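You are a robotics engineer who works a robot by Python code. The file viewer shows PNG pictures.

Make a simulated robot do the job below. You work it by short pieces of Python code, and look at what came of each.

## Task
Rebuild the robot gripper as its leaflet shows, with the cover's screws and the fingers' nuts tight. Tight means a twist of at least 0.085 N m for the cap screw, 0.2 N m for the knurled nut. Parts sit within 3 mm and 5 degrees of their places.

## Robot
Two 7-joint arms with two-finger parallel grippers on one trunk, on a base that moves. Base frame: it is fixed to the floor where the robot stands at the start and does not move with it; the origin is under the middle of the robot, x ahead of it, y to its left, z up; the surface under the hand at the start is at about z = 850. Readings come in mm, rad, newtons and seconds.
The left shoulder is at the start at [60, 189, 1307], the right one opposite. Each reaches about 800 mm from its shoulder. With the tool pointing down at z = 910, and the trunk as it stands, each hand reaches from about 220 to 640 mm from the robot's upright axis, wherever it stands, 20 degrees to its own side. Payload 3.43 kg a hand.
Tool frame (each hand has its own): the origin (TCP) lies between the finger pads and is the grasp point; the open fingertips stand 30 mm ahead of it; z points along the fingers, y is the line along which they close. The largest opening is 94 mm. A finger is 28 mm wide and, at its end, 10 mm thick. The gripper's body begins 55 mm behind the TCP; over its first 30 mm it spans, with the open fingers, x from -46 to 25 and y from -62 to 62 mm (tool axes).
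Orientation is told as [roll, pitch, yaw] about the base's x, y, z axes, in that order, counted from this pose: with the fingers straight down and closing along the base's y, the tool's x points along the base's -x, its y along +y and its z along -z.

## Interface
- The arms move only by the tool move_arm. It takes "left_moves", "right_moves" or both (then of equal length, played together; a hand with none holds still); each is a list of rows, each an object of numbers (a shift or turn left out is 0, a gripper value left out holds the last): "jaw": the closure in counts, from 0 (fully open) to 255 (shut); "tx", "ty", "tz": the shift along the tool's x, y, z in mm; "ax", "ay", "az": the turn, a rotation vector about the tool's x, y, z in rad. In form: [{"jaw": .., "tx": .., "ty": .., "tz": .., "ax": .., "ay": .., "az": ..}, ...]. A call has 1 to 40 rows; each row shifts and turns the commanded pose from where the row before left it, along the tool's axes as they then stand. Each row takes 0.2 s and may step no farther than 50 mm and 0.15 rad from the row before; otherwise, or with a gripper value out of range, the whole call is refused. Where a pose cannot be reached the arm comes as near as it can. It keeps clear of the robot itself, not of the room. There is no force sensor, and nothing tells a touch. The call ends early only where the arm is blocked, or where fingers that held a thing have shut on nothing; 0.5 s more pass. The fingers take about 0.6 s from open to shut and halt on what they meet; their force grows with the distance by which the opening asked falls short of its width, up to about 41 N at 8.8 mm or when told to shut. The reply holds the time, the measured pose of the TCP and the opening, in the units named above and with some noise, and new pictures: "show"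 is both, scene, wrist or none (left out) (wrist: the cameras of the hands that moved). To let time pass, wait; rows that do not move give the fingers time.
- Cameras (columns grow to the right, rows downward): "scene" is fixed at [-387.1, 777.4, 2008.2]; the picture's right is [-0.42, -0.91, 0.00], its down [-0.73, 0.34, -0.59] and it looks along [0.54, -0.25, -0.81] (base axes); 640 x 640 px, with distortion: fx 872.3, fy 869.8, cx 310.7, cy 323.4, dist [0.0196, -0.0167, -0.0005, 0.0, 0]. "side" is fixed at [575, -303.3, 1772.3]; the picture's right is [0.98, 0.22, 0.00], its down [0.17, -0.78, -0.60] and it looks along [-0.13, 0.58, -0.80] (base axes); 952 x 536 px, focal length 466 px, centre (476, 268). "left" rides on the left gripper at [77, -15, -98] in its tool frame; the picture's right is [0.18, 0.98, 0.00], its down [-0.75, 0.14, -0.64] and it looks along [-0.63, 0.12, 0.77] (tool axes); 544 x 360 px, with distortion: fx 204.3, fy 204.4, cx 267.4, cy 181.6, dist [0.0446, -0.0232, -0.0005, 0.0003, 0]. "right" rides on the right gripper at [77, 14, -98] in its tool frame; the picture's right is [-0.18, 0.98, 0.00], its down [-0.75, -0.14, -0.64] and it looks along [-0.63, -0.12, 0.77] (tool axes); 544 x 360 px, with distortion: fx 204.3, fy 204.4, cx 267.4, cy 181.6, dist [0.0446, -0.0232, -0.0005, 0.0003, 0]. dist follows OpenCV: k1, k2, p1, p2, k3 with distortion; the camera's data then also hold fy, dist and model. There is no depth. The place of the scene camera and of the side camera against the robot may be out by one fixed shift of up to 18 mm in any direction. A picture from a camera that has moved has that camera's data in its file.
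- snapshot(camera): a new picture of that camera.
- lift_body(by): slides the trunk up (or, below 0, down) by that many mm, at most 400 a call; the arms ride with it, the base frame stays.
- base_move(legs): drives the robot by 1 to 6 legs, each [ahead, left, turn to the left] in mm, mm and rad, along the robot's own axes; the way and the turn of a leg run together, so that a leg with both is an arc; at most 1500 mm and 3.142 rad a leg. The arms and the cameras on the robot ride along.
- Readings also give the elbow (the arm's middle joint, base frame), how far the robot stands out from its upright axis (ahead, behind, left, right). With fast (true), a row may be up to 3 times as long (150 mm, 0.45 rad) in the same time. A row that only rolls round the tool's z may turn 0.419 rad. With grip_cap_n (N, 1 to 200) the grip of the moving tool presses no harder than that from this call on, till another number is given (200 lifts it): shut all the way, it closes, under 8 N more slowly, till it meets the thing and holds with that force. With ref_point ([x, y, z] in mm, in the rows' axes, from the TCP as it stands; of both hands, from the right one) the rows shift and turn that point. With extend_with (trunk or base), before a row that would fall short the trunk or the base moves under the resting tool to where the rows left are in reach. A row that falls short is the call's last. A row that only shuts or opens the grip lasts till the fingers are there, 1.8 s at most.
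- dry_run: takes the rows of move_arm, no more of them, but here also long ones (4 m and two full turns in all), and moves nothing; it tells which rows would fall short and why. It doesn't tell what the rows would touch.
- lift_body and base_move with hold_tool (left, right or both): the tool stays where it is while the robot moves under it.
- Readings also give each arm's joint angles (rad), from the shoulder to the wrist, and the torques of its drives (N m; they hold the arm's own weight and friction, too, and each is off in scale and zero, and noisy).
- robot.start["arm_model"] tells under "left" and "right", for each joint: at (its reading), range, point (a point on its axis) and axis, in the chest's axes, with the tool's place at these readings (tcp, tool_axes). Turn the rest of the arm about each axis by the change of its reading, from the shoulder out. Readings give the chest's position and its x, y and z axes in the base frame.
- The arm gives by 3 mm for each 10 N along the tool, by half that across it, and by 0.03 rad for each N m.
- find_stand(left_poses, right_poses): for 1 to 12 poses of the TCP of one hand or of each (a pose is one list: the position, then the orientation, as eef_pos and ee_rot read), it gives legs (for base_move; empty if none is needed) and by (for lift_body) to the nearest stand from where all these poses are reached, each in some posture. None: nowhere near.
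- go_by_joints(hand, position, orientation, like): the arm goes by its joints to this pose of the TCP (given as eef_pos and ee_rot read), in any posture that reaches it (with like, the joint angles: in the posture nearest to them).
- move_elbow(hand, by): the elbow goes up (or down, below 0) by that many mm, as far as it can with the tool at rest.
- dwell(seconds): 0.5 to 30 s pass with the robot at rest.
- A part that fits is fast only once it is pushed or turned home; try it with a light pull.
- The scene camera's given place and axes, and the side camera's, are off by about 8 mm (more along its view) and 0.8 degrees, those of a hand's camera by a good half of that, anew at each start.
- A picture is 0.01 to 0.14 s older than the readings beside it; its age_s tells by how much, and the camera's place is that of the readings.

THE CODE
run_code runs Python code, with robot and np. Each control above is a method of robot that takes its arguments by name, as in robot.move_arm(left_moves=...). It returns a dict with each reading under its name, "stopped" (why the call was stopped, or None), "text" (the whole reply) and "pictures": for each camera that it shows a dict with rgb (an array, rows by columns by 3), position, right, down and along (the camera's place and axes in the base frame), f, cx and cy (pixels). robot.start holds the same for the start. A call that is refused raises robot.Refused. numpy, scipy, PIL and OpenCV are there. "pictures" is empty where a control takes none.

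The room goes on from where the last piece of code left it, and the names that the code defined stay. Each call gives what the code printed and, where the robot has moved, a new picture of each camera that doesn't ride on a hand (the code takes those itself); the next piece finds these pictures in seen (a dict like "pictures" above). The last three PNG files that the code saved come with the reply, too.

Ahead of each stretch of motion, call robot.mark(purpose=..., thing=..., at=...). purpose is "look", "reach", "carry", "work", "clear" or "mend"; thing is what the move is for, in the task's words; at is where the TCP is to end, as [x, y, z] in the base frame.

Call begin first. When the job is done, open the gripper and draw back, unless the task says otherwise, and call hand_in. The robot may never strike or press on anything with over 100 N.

Request:
begin()

```text
The code runs in /workdir/runs/start0.
t: 0.0
left_eef_pos: [343.9, 460.8, 1177.7]
left_ee_rot: [-0.002, 0.001, 0.001]
left_finger_gap: 93.9
left_joint angles: [0.761, 0.511, 0.016, 1.902, 0.0, 0.712, -0.761]
left_joint torques: [-0.04, -11.08, -7.25, -3.91, 0.0, -0.02, 0.01]
left_elbow: [195.9, 319.3, 1565.9]
right_eef_pos: [348.3, 29.9, 1139.5]
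right_ee_rot: [-0.002, 0.002, 0.0]
right_finger_gap: 94.1
right_joint angles: [-0.648, 0.408, 0.253, 1.922, 0.0, 0.557, 0.648]
right_joint torques: [-0.19, -13.2, -8.75, -3.19, -0.05, -0.03, -0.01]
right_elbow: [209.7, -74.5, 1557.1]
trunk travel left (down, up): [-879.0, 111.0]
robot x, y, heading: [-3.0, -2.0, -0.005]
stands out: [404.0, 230.0, 522.0, 279.0]
chest position: [1.8, 0.4, 1307.0]
chest axes: [[1.0, 0.0, -0.0012], [0.0, 1.0, -0.0014], [0.0012, 0.0014, 1.0]]
at 0 s; pictures: scene, side
```

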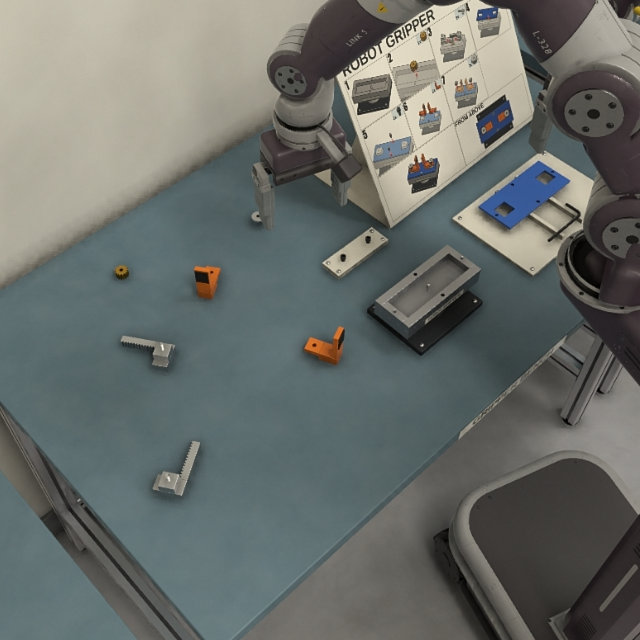

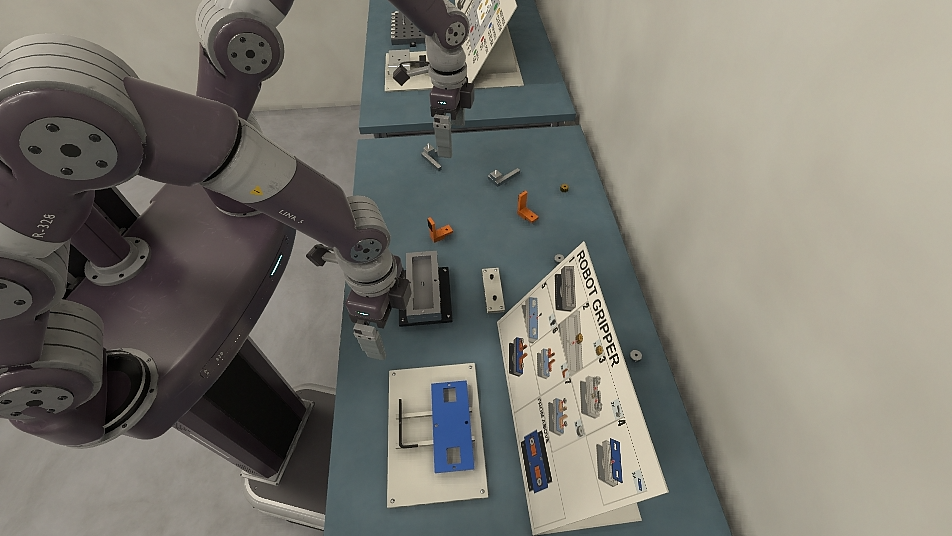

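```python
from PIL import Image
import cv2, json
print(robot.start.keys())
print([m for m in dir(robot) if not m.startswith('_')])
P={}
for c in ['scene','side','left','right']:
    r=robot.snapshot(camera=c)
    P[c]=r['pictures'][c]
    print(c,{k:v for k,v in P[c].items() if k!='rgb'})
def save(img,name,scale=1,box=None):
    im=Image.fromarray(img) if isinstance(img,np.ndarray) else img
    if box: im=im.crop(box)
    if scale!=1: im=im.resize((int(im.width*scale),int(im.height*scale)),Image.LANCZOS)
    im.save(name)
save(P['left']['rgb'],'l.png',2);save(P['right']['rgb'],'r.png',2)
save(P['scene']['rgb'],'leaf.png',5,(320,0,550,230))
print(robot.start['arm_model'])
print(r['text'])
```

```text
dict_keys(['stopped', 'text', 't', 'left_eef_pos', 'left_ee_rot', 'left_finger_gap', 'left_joint angles', 'left_joint torques', 'left_elbow', 'right_eef_pos', 'right_ee_rot', 'right_finger_gap', 'right_joint angles', 'right_joint torques', 'right_elbow', 'trunk travel left (down, up)', 'robot x, y, heading', 'stands out', 'chest position', 'chest axes', 'pictures', 'arm_model'])
['Refused', 'start']
scene {'position': array([-387.1,  777.4, 2008.2]), 'right': array([-0.4182, -0.9083,  0.    ]), 'down': array([-0.7329,  0.3375, -0.5907]), 'along': array([ 0.5366, -0.2471, -0.8069]), 'f': 872.3, 'cx': 310.7, 'cy': 323.4, 'fy': 869.8, 'dist': array([ 0.0196, -0.0167, -0.0005,  0.    ,  0.    ]), 'model': 'radial', 'age_s': 0.093}
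side {'position': array([ 575. , -303.3, 1772.3]), 'right': array([0.976 , 0.2177, 0.    ]), 'down': array([ 0.1749, -0.784 , -0.5956]), 'along': array([-0.1297,  0.5813, -0.8033]), 'f': 465.8, 'cx': 476.0, 'cy': 268.0, 'age_s': 0.07}
left {'position': array([ 266.2,  443.7, 1274.5]), 'right': array([-1.824e-01,  9.832e-01, -9.000e-04]), 'down': array([0.755 , 0.1406, 0.6405]), 'along': array([ 0.6299,  0.1161, -0.768 ]), 'f': 204.3, 'cx': 267.4, 'cy': 181.6, 'fy': 204.4, 'dist': array([ 0.0446, -0.0232, -0.0005,  0.0003,  0.    ]), 'model': 'radial', 'age_s': 0.067}
right {'position': array([ 270.4,   44.5, 1237.7]), 'right': array([ 0.1834,  0.983 , -0.0013]), 'down': array([ 0.7545, -0.1399,  0.6413]), 'along': array([ 0.6302, -0.1186, -0.7674]), 'f': 204.3, 'cx': 267.4, 'cy': 181.6, 'fy': 204.4, 'dist': array([ 0.0446, -0.0232, -0.0005,  0.0003,  0.    ]), 'model': 'radial', 'age_s': 0.069}
{'left': {'at': [0.76149, 0.51051, 0.01588, 1.90223, -0.00052, 0.71244, -0.76114], 'range': [[-2.25147, 2.25147], [-0.31416, 2.70526], [-0.45379, 1.65806], [0.03491, 2.56563], [-2.86234, 2.86234], [-2.00713, 0.95993], [-3.00197, 3.00197]], 'point': [[58.5, 187.1, -99.3], [58.4, 186.9, 0.7], [114.4, 240.3, 139.4], [193.7, 315.8, 259.4], [253.7, 373.0, 216.8], [341.0, 456.2, 77.9], [341.1, 456.4, 7.9]], 'axis': [[-0.0012, -0.0014, 1.0], [-0.69, 0.7238, 0.0002], [-0.69, 0.7238, 0.0002], [-0.69, 0.7238, 0.0002], [-0.4743, -0.4523, 0.7553], [-0.6897, 0.7241, 0.0005], [-0.0014, -0.002, 1.0]], 'slides': [False, False, False, False, False, False, False], 'tcp': [341.2, 456.7, -127.1], 'tool_axes': [[-1.0, 0.0, -0.0014], [0.0, 1.0, 0.002], [0.0014, 0.002, -1.0]]}, 'right': {'at': [-0.64752, 0.40928, 0.25342, 1.92178, 0.00035, 0.55659, 0.64699], 'range': [[-2.25147, 2.25147], [-0.31416, 2.70526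], [-0.45379, 1.65806], [0.03491, 2.56563], [-2.86234, 2.86234], [-2.00713, 0.95993], [-3.00197, 3.00197]], 'point': [[58.5, -190.6, -99.8], [58.4, -190.7, 0.2], [108.6, -152.8, 146.0], [208.2, -77.6, 250.0], [268.3, -32.1, 195.0], [346.0, 26.8, 39.1], [346.1, 26.9, -30.9]], 'axis': [[0.0012, 0.0014, -1.0], [-0.6032, 0.7976, 0.0004], [-0.6032, 0.7976, 0.0004], [-0.6032, 0.7976, 0.0004], [0.4227, 0.3202, -0.8478], [-0.603, 0.7978, 0.0006], [0.0015, 0.0019, -1.0]], 'slides': [False, False, False, False, False, False, False], 'tcp': [346.3, 27.1, -165.9], 'tool_axes': [[-1.0, -0.0002, -0.0015], [-0.0002, 1.0, 0.0019], [0.0015, 0.0019, -1.0]]}}
taken
at 0 s; pictures: l.png, r.png, leaf.png
```

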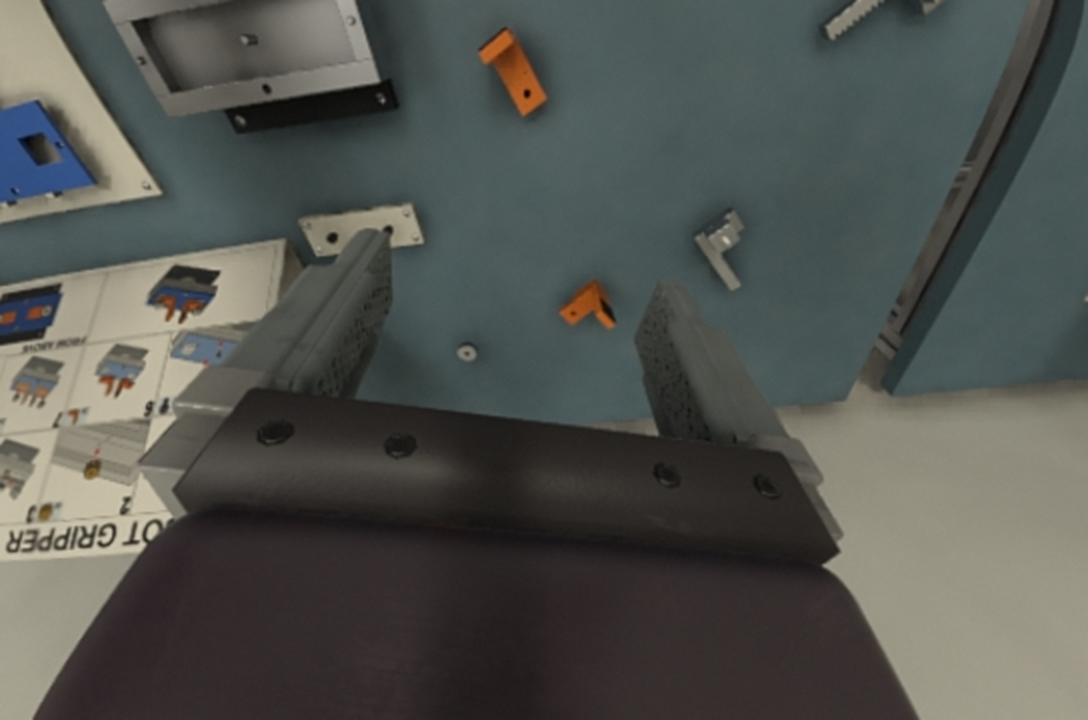

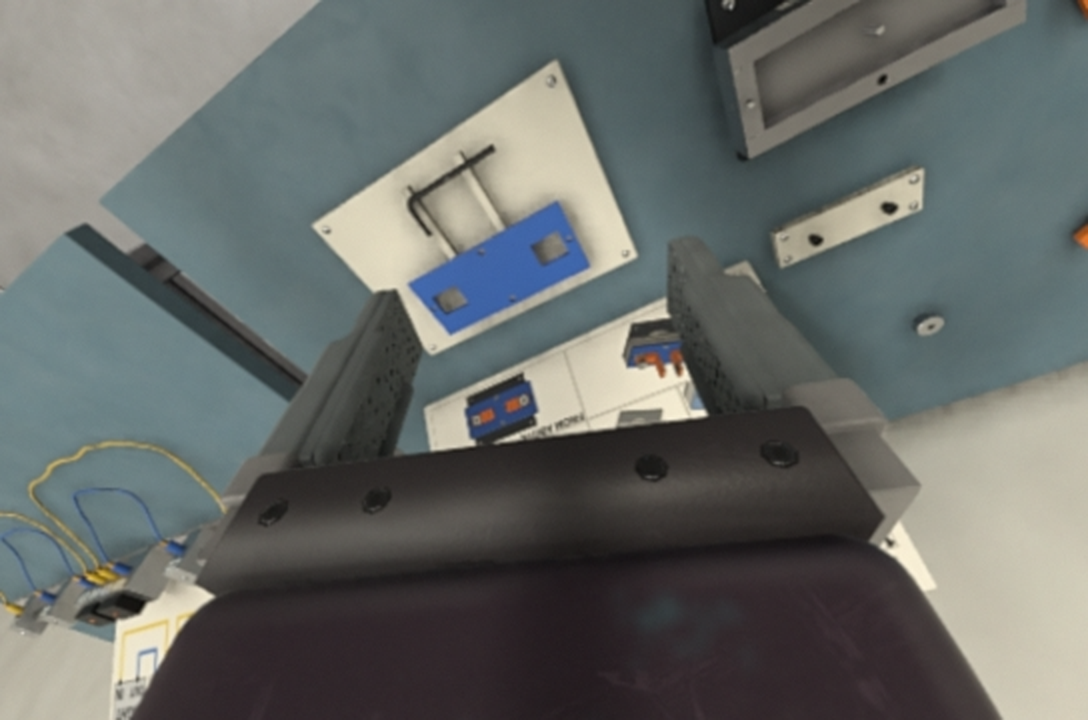

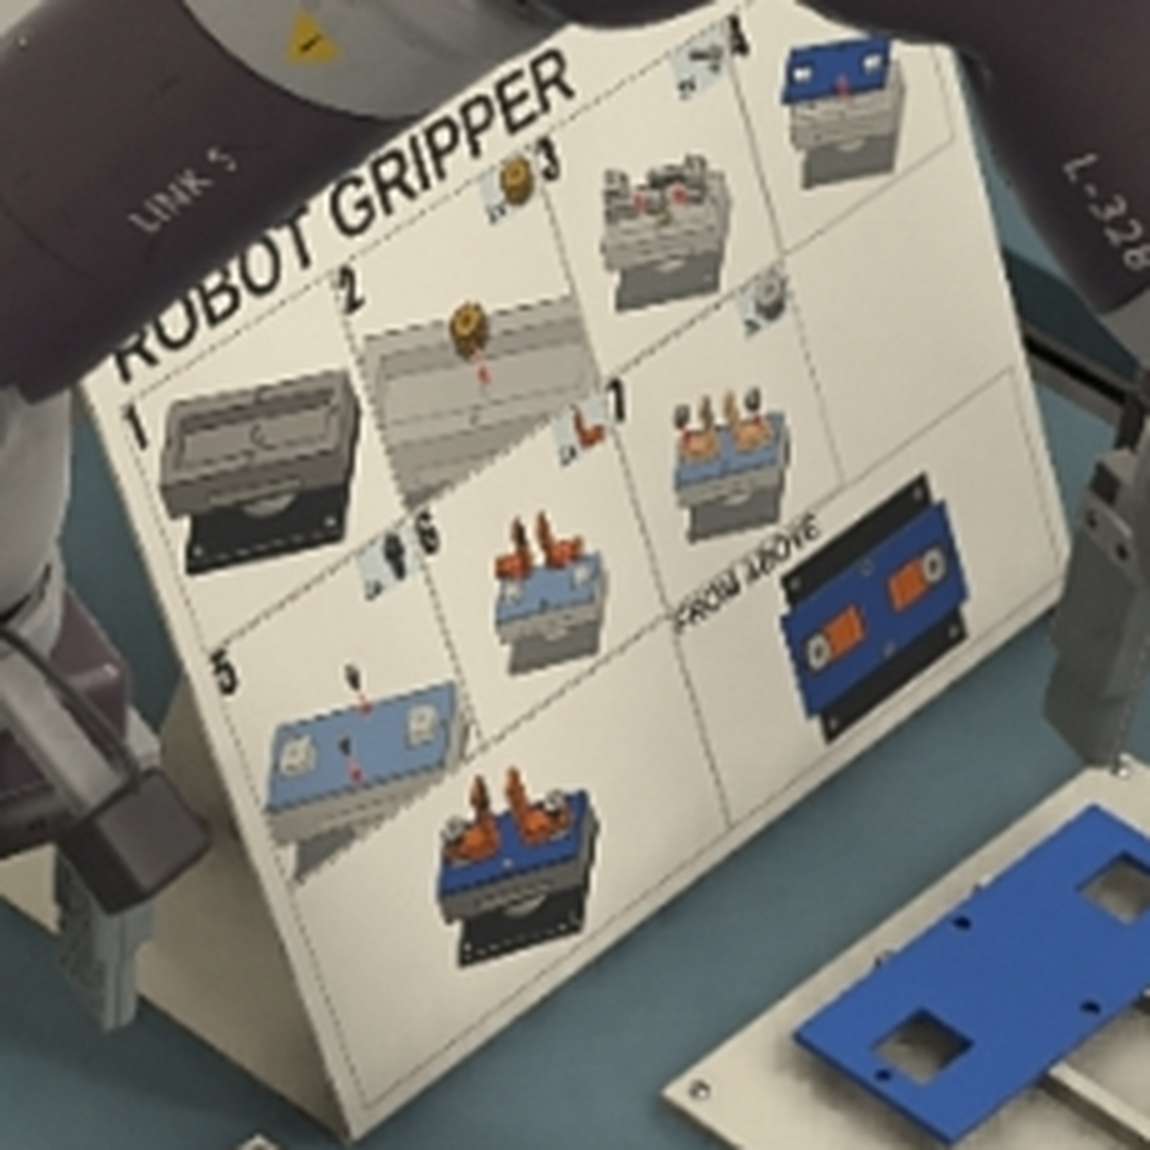

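```python
def avg(c,n=8):
    L=[robot.snapshot(camera=c)['pictures'][c] for i in range(n)]
    p=dict(L[-1]); p['rgb']=np.clip(np.mean([l['rgb'].astype(float) for l in L],0)+.5,0,255).astype(np.uint8)
    for k in ['position','right','down','along']:
        p[k]=np.mean([l[k] for l in L],0)
    return p
P={c:avg(c) for c in ['scene','side','left','right']}
P0=dict(P)
im=Image.fromarray(P['side']['rgb']).crop((490,235,680,536)).rotate(90,expand=True)
save(im,'leaf2.png',5)
save(P['side']['rgb'],'s1.png',5,(380,130,660,380))
save(P['scene']['rgb'],'s2.png',4,(90,190,400,510))
print(robot.snapshot(camera='scene').keys())
```

```text
dict_keys(['stopped', 'text', 'taken', 'pictures'])
at 0 s; pictures: leaf2.png, s1.png, s2.png
```

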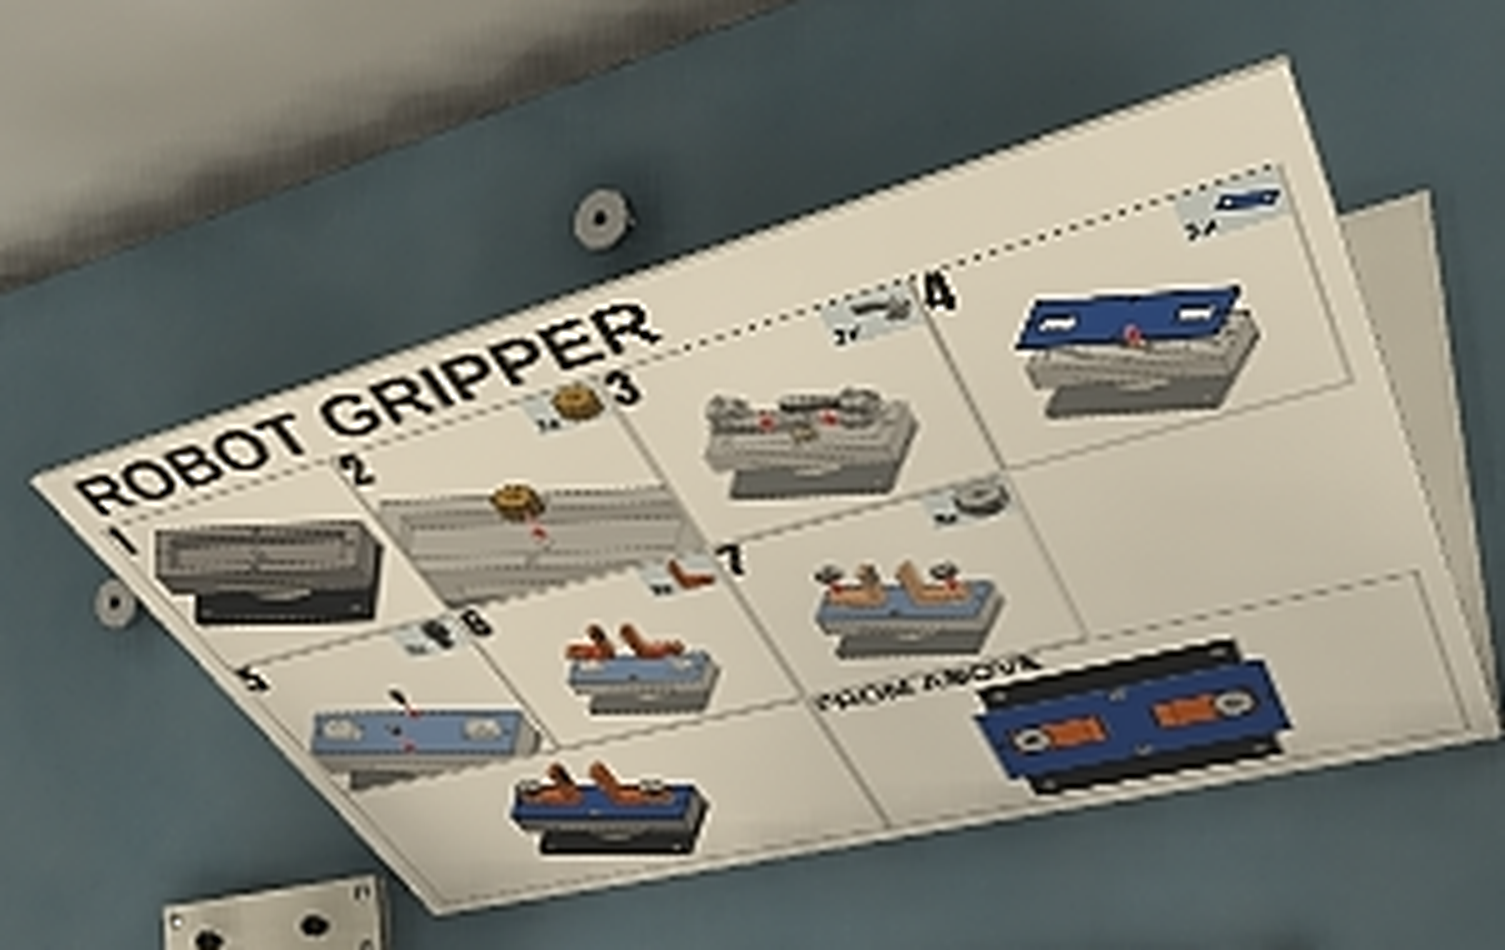

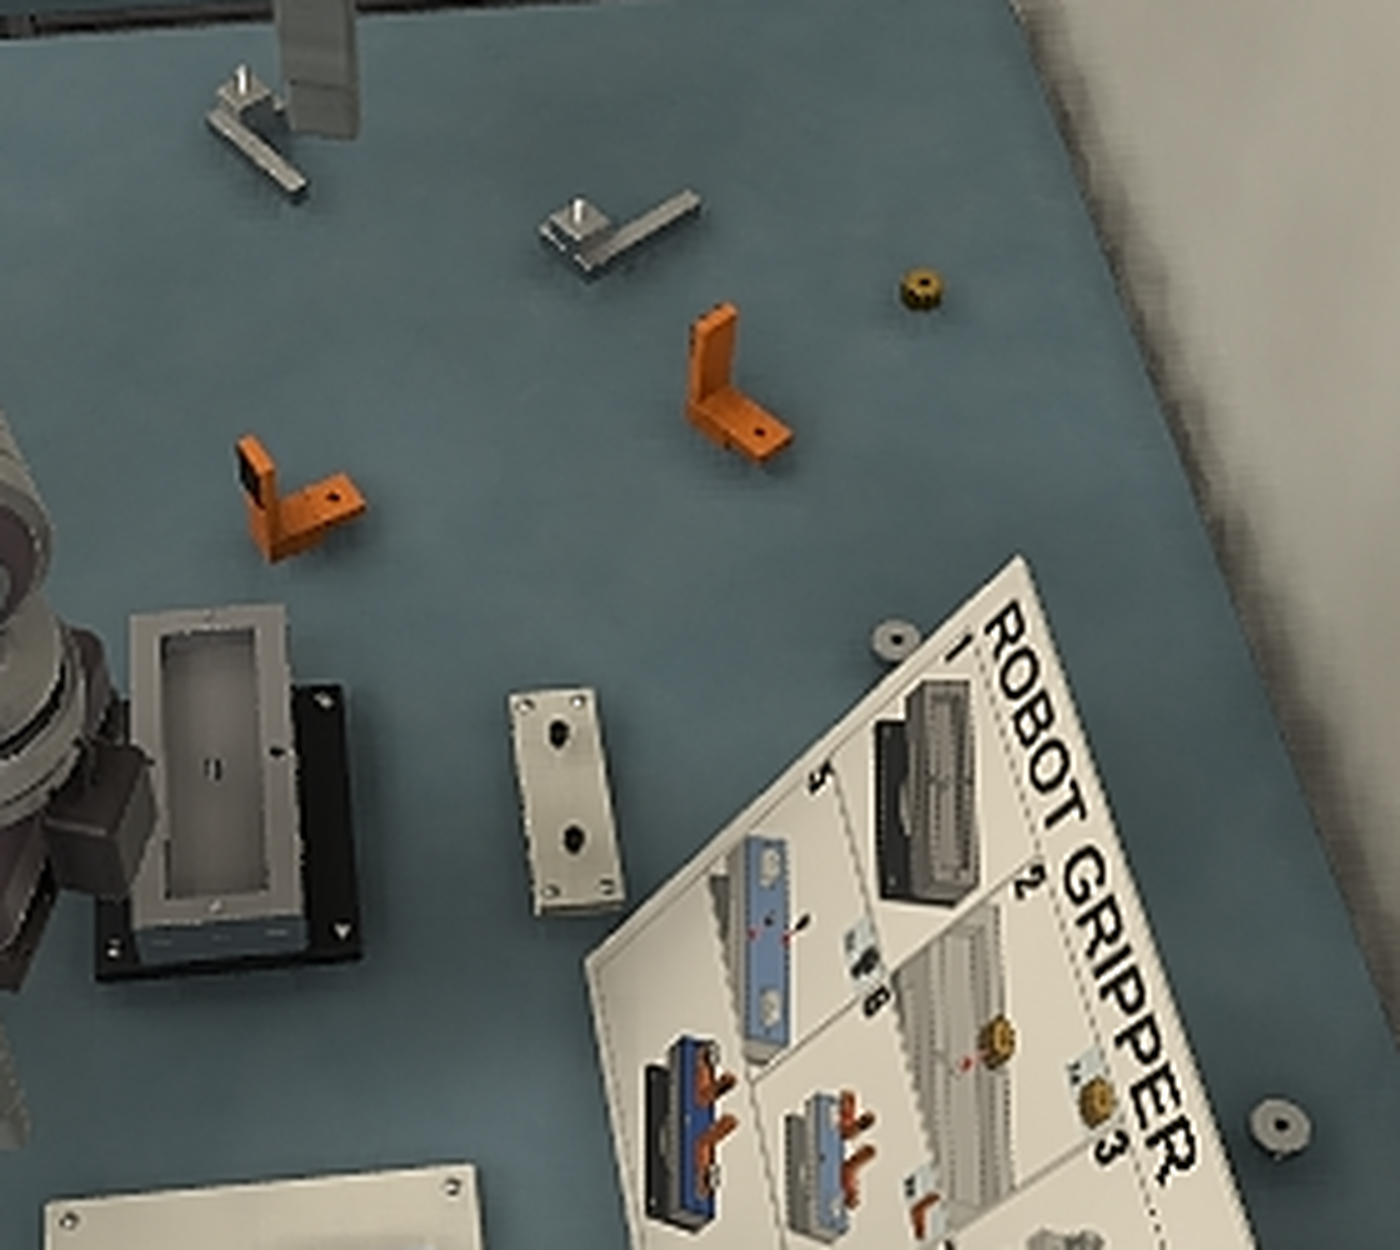

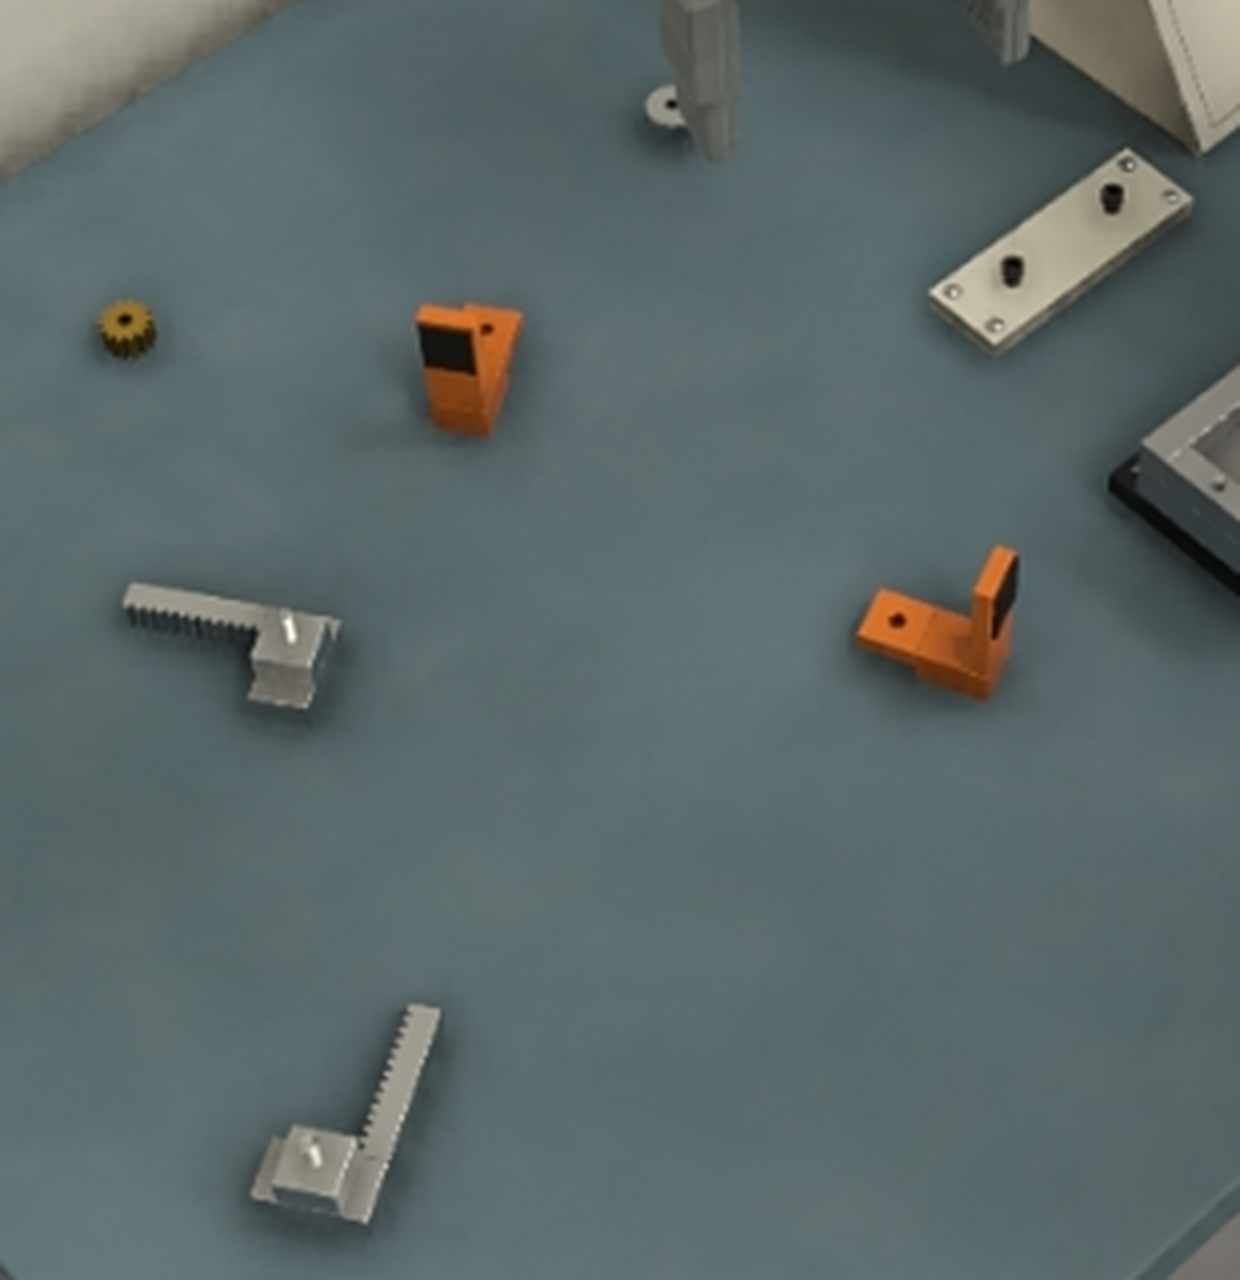

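```python
from PIL import ImageDraw
def zoom(p,box,s,name,step=10,marks=None,gamma=1.0):
    a=p['rgb'] if isinstance(p,dict) else p
    if gamma!=1: a=(255*(a/255.)**gamma).astype(np.uint8)
    im=Image.fromarray(a).crop(box); im=im.resize((int(im.width*s),int(im.height*s)),Image.BICUBIC)
    d=ImageDraw.Draw(im)
    for x in range((box[0]//step+1)*step,box[2],step):
        X=(x-box[0]+.5)*s; d.line([(X,0),(X,8)],fill=(255,255,0)); d.text((X+2,8),str(x),fill=(255,255,0))
    for y in range((box[1]//step+1)*step,box[3],step):
        Y=(y-box[1]+.5)*s; d.line([(0,Y),(8,Y)],fill=(255,255,0)); d.text((10,Y-5),str(y),fill=(255,255,0))
    if marks is not None:
        for m in marks:
            m=np.array(m,float)
            if m.ndim==1:
                X=(m[0]-box[0]+.5)*s;Y=(m[1]-box[1]+.5)*s
                d.line([(X-5,Y),(X+5,Y)],fill=(255,0,0));d.line([(X,Y-5),(X,Y+5)],fill=(255,0,0))
            else:
                d.line([((q[0]-box[0]+.5)*s,(q[1]-box[1]+.5)*s) for q in m],fill=(0,255,0))
    im.save(name); return im
zoom(P['scene'],(310,215,490,365),8,'a.png',gamma=.8)
zoom(P['side'],(380,240,520,340),10,'b.png',gamma=.8)
zoom(P['side'],(375,355,505,515),8,'c.png',gamma=.8)
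```

```text
at 0 s; pictures: a.png, b.png, c.png
```

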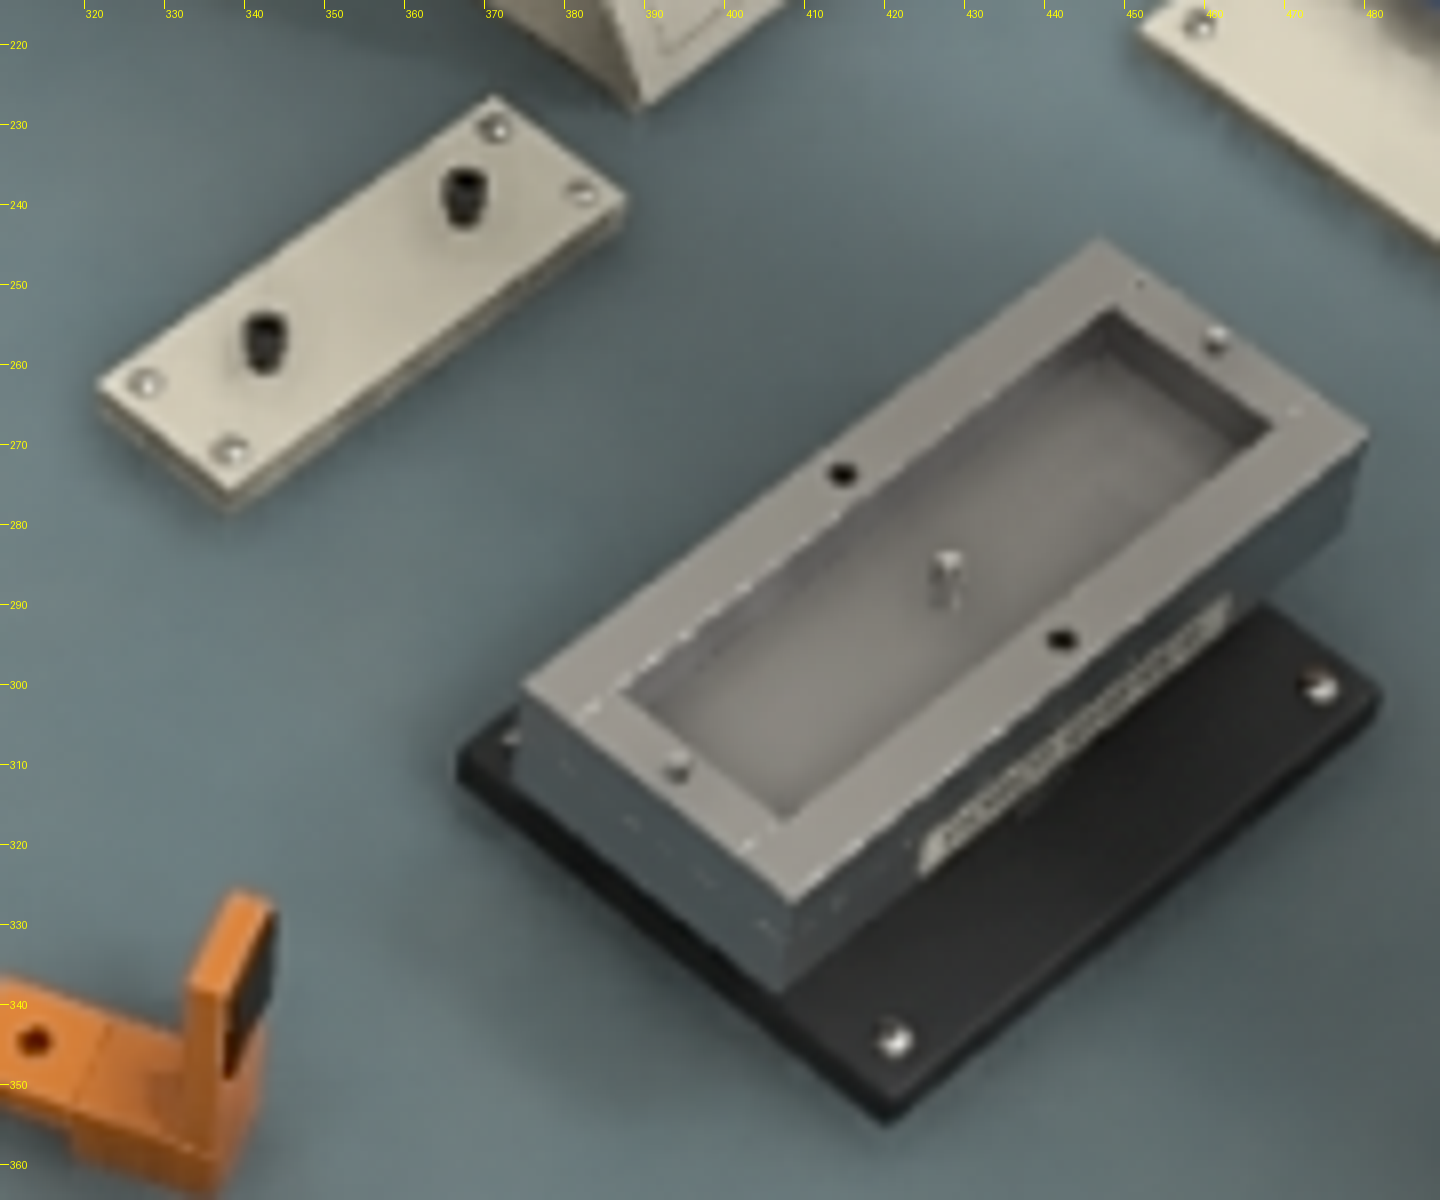

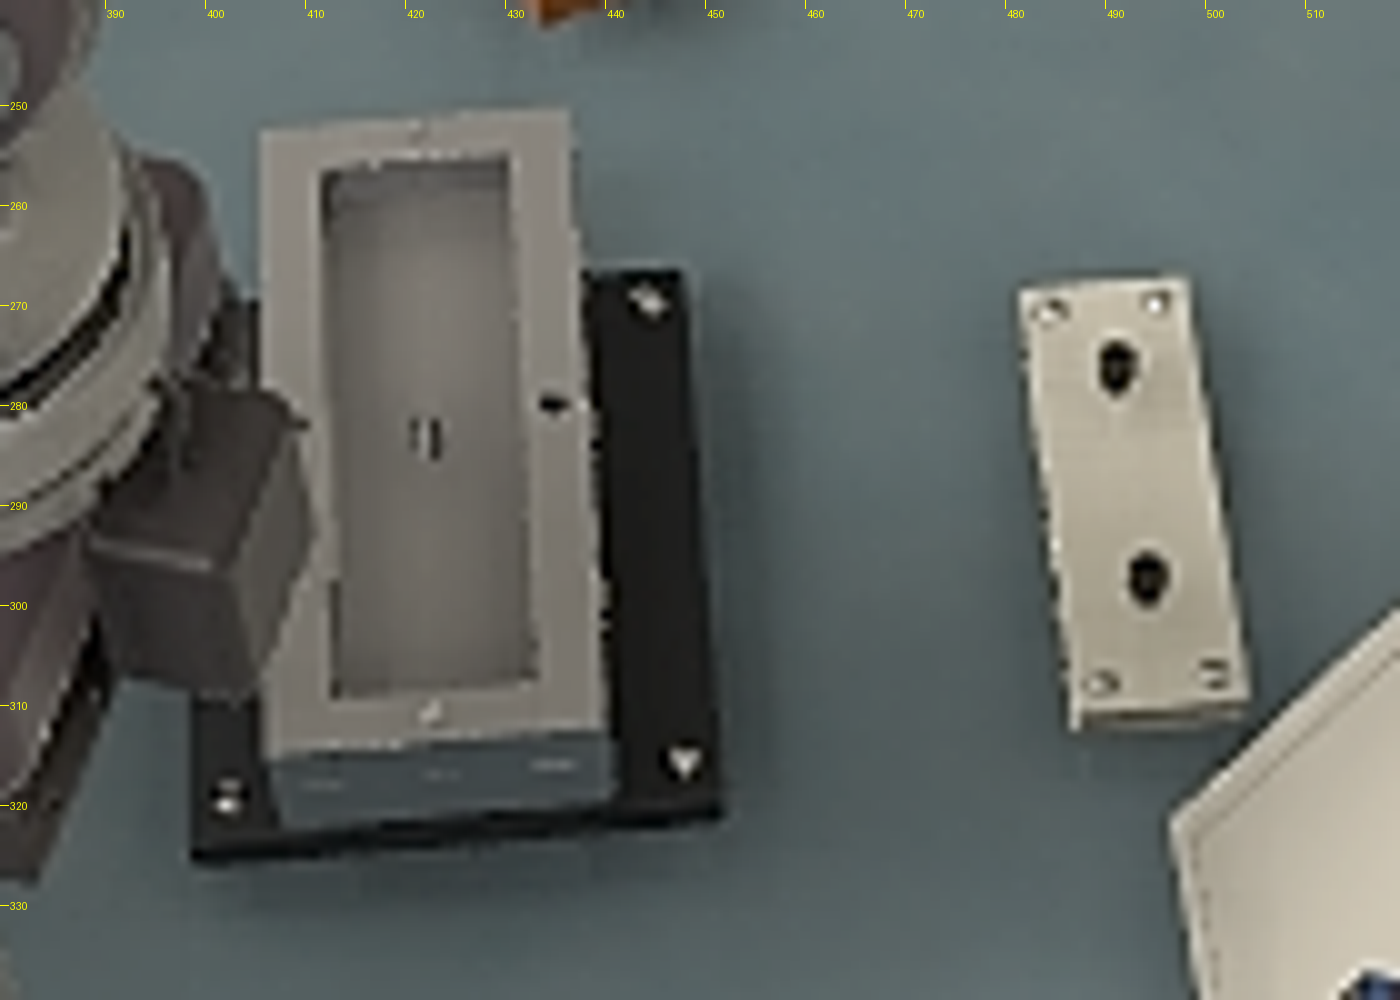

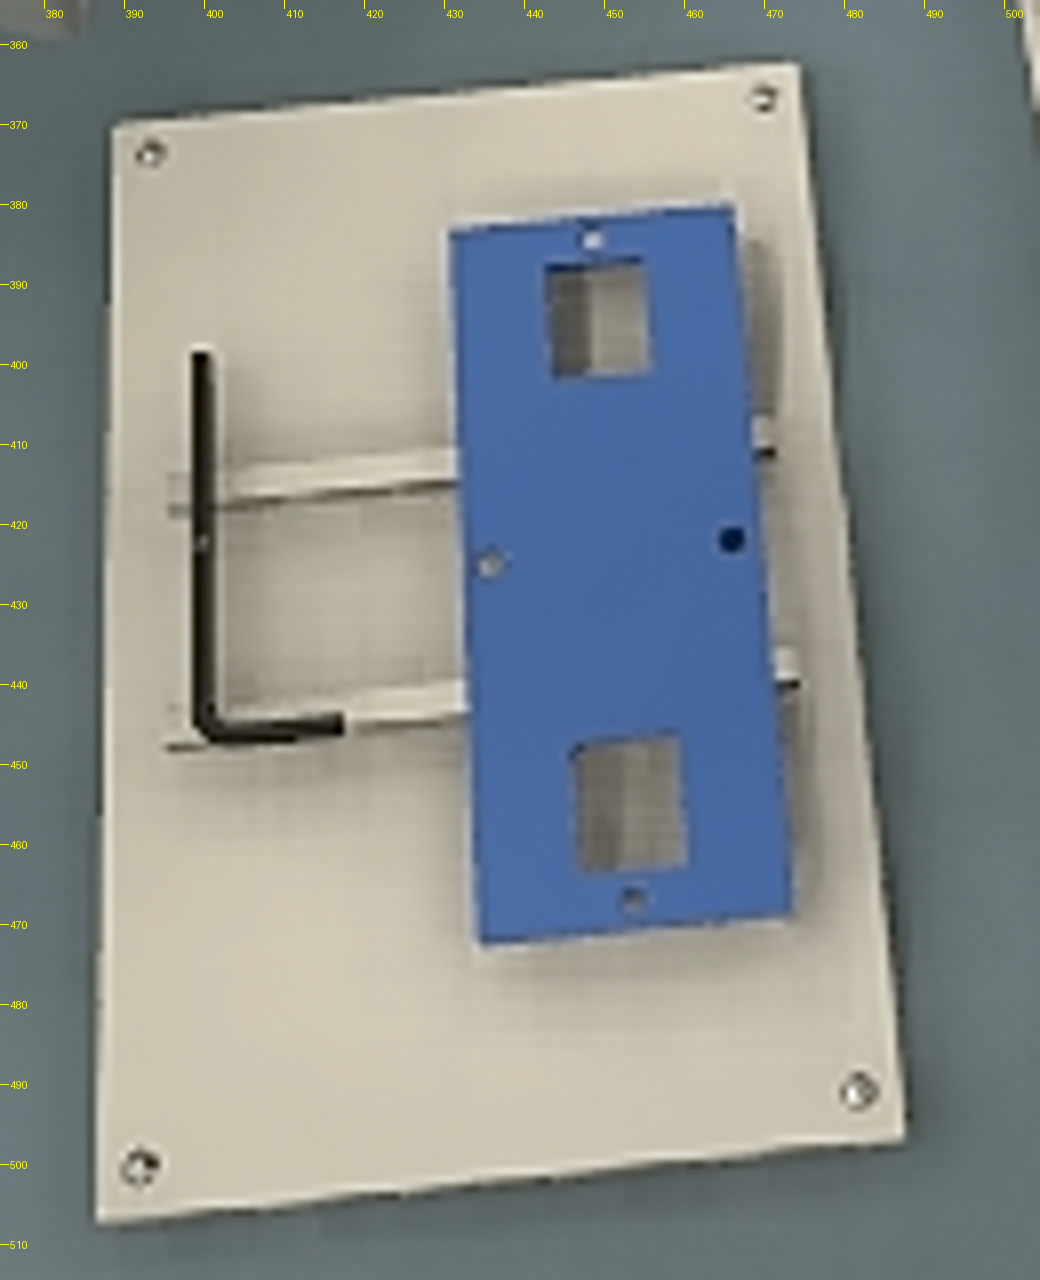

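```python
zoom(P['scene'],(440,140,610,290),8,'a.png',gamma=.8)
zoom(P['left'],(0,0,280,190),5,'b.png',gamma=.8)
zoom(P['right'],(140,0,500,190),4,'c.png',gamma=.8)
```

```text
at 0 s; pictures: a.png, b.png, c.png
```

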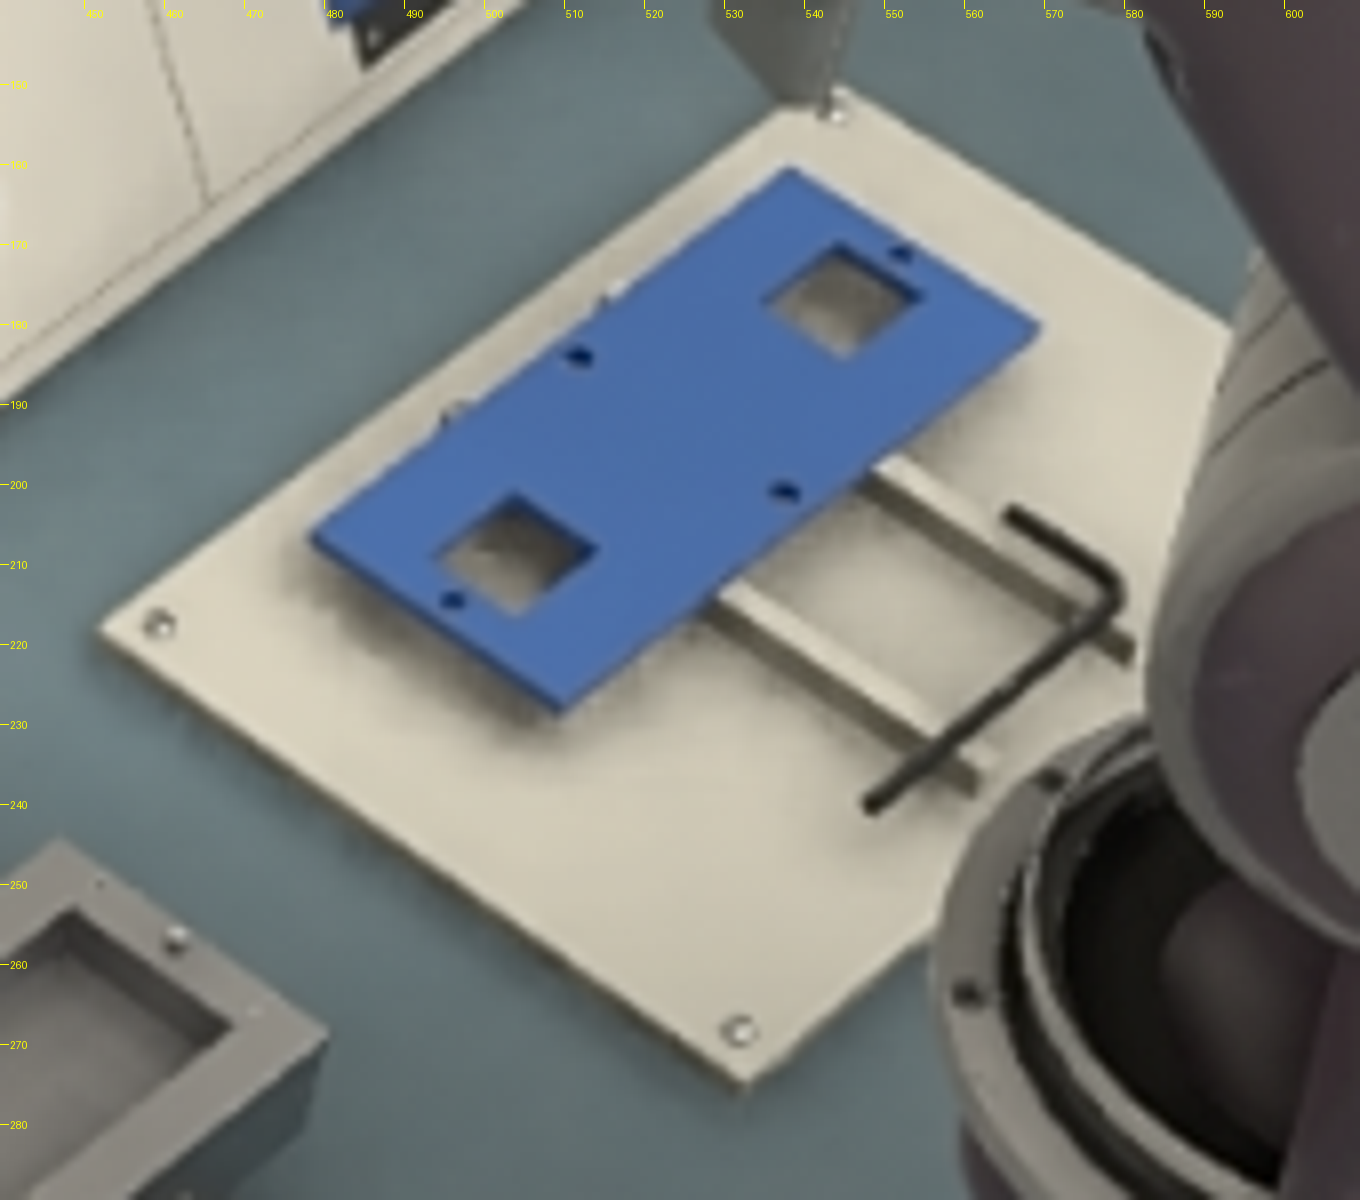

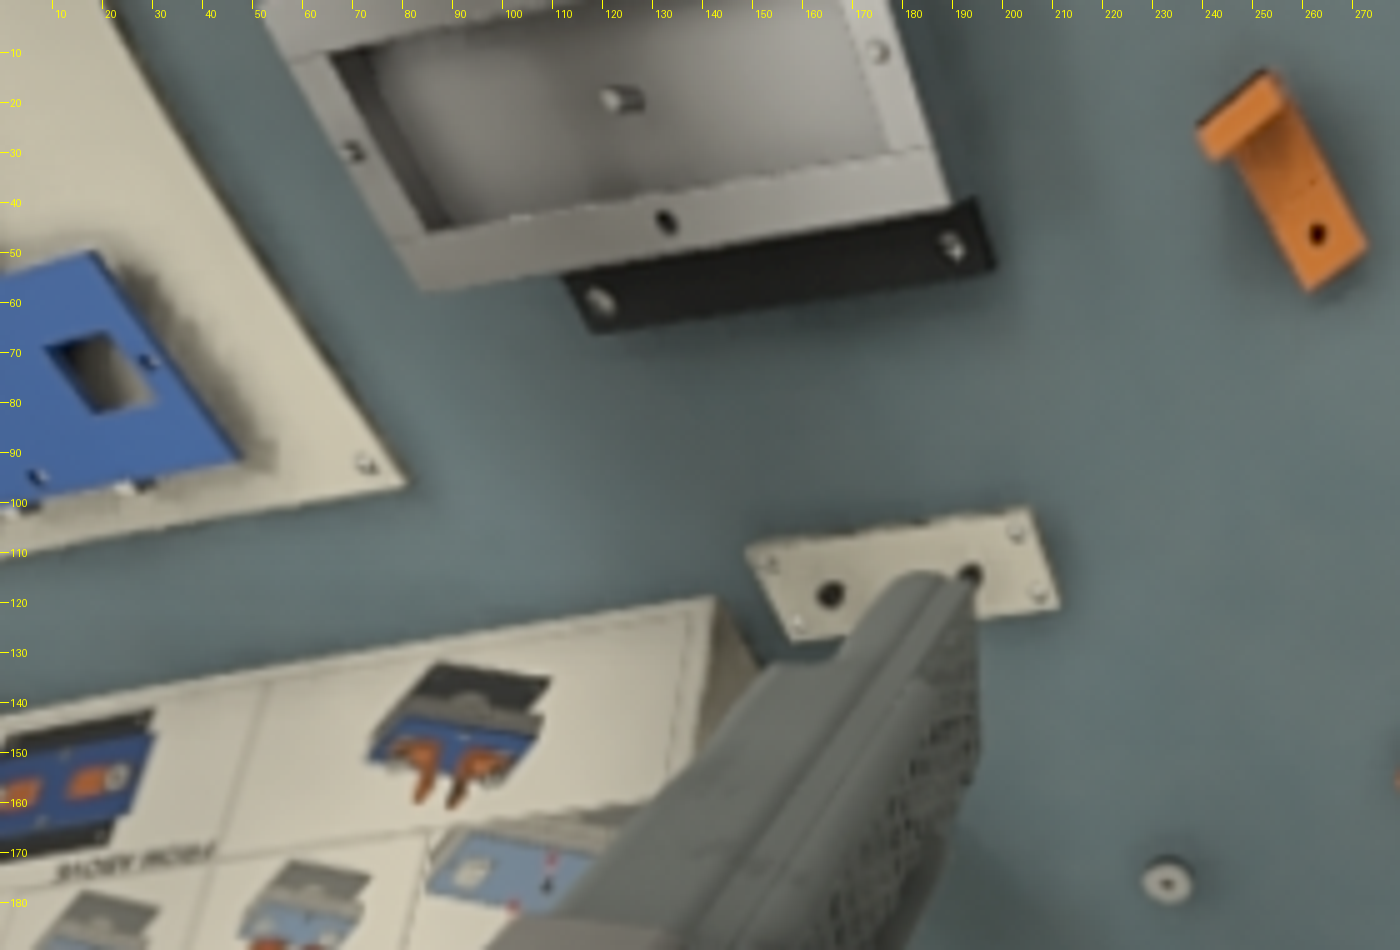

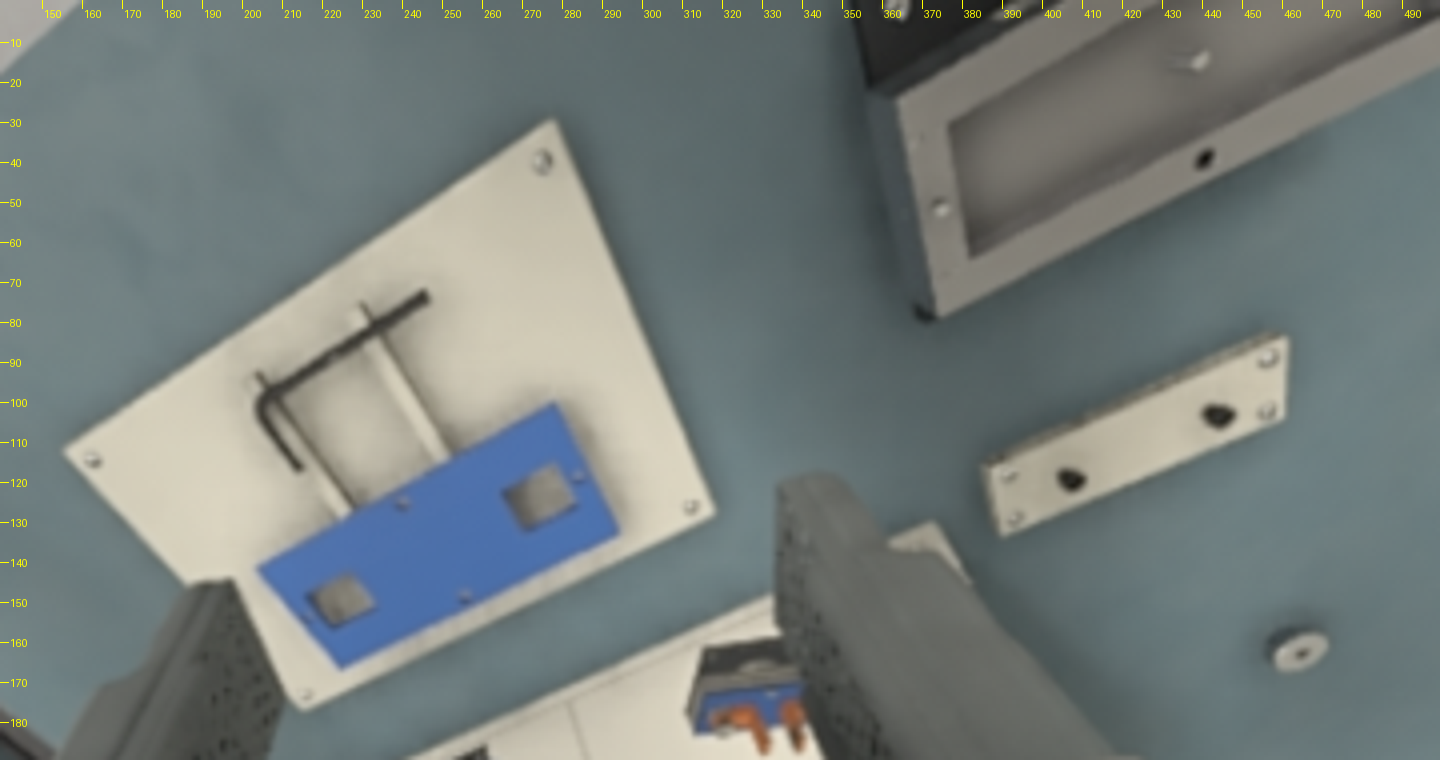

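```python
zoom(P['scene'],(105,250,245,390),10,'a.png',gamma=.8)
zoom(P['left'],(220,0,490,190),5,'b.png',gamma=.8)
zoom(P['side'],(410,135,580,270),8,'c.png',gamma=.8)
```

```text
at 0 s; pictures: a.png, b.png, c.png
```

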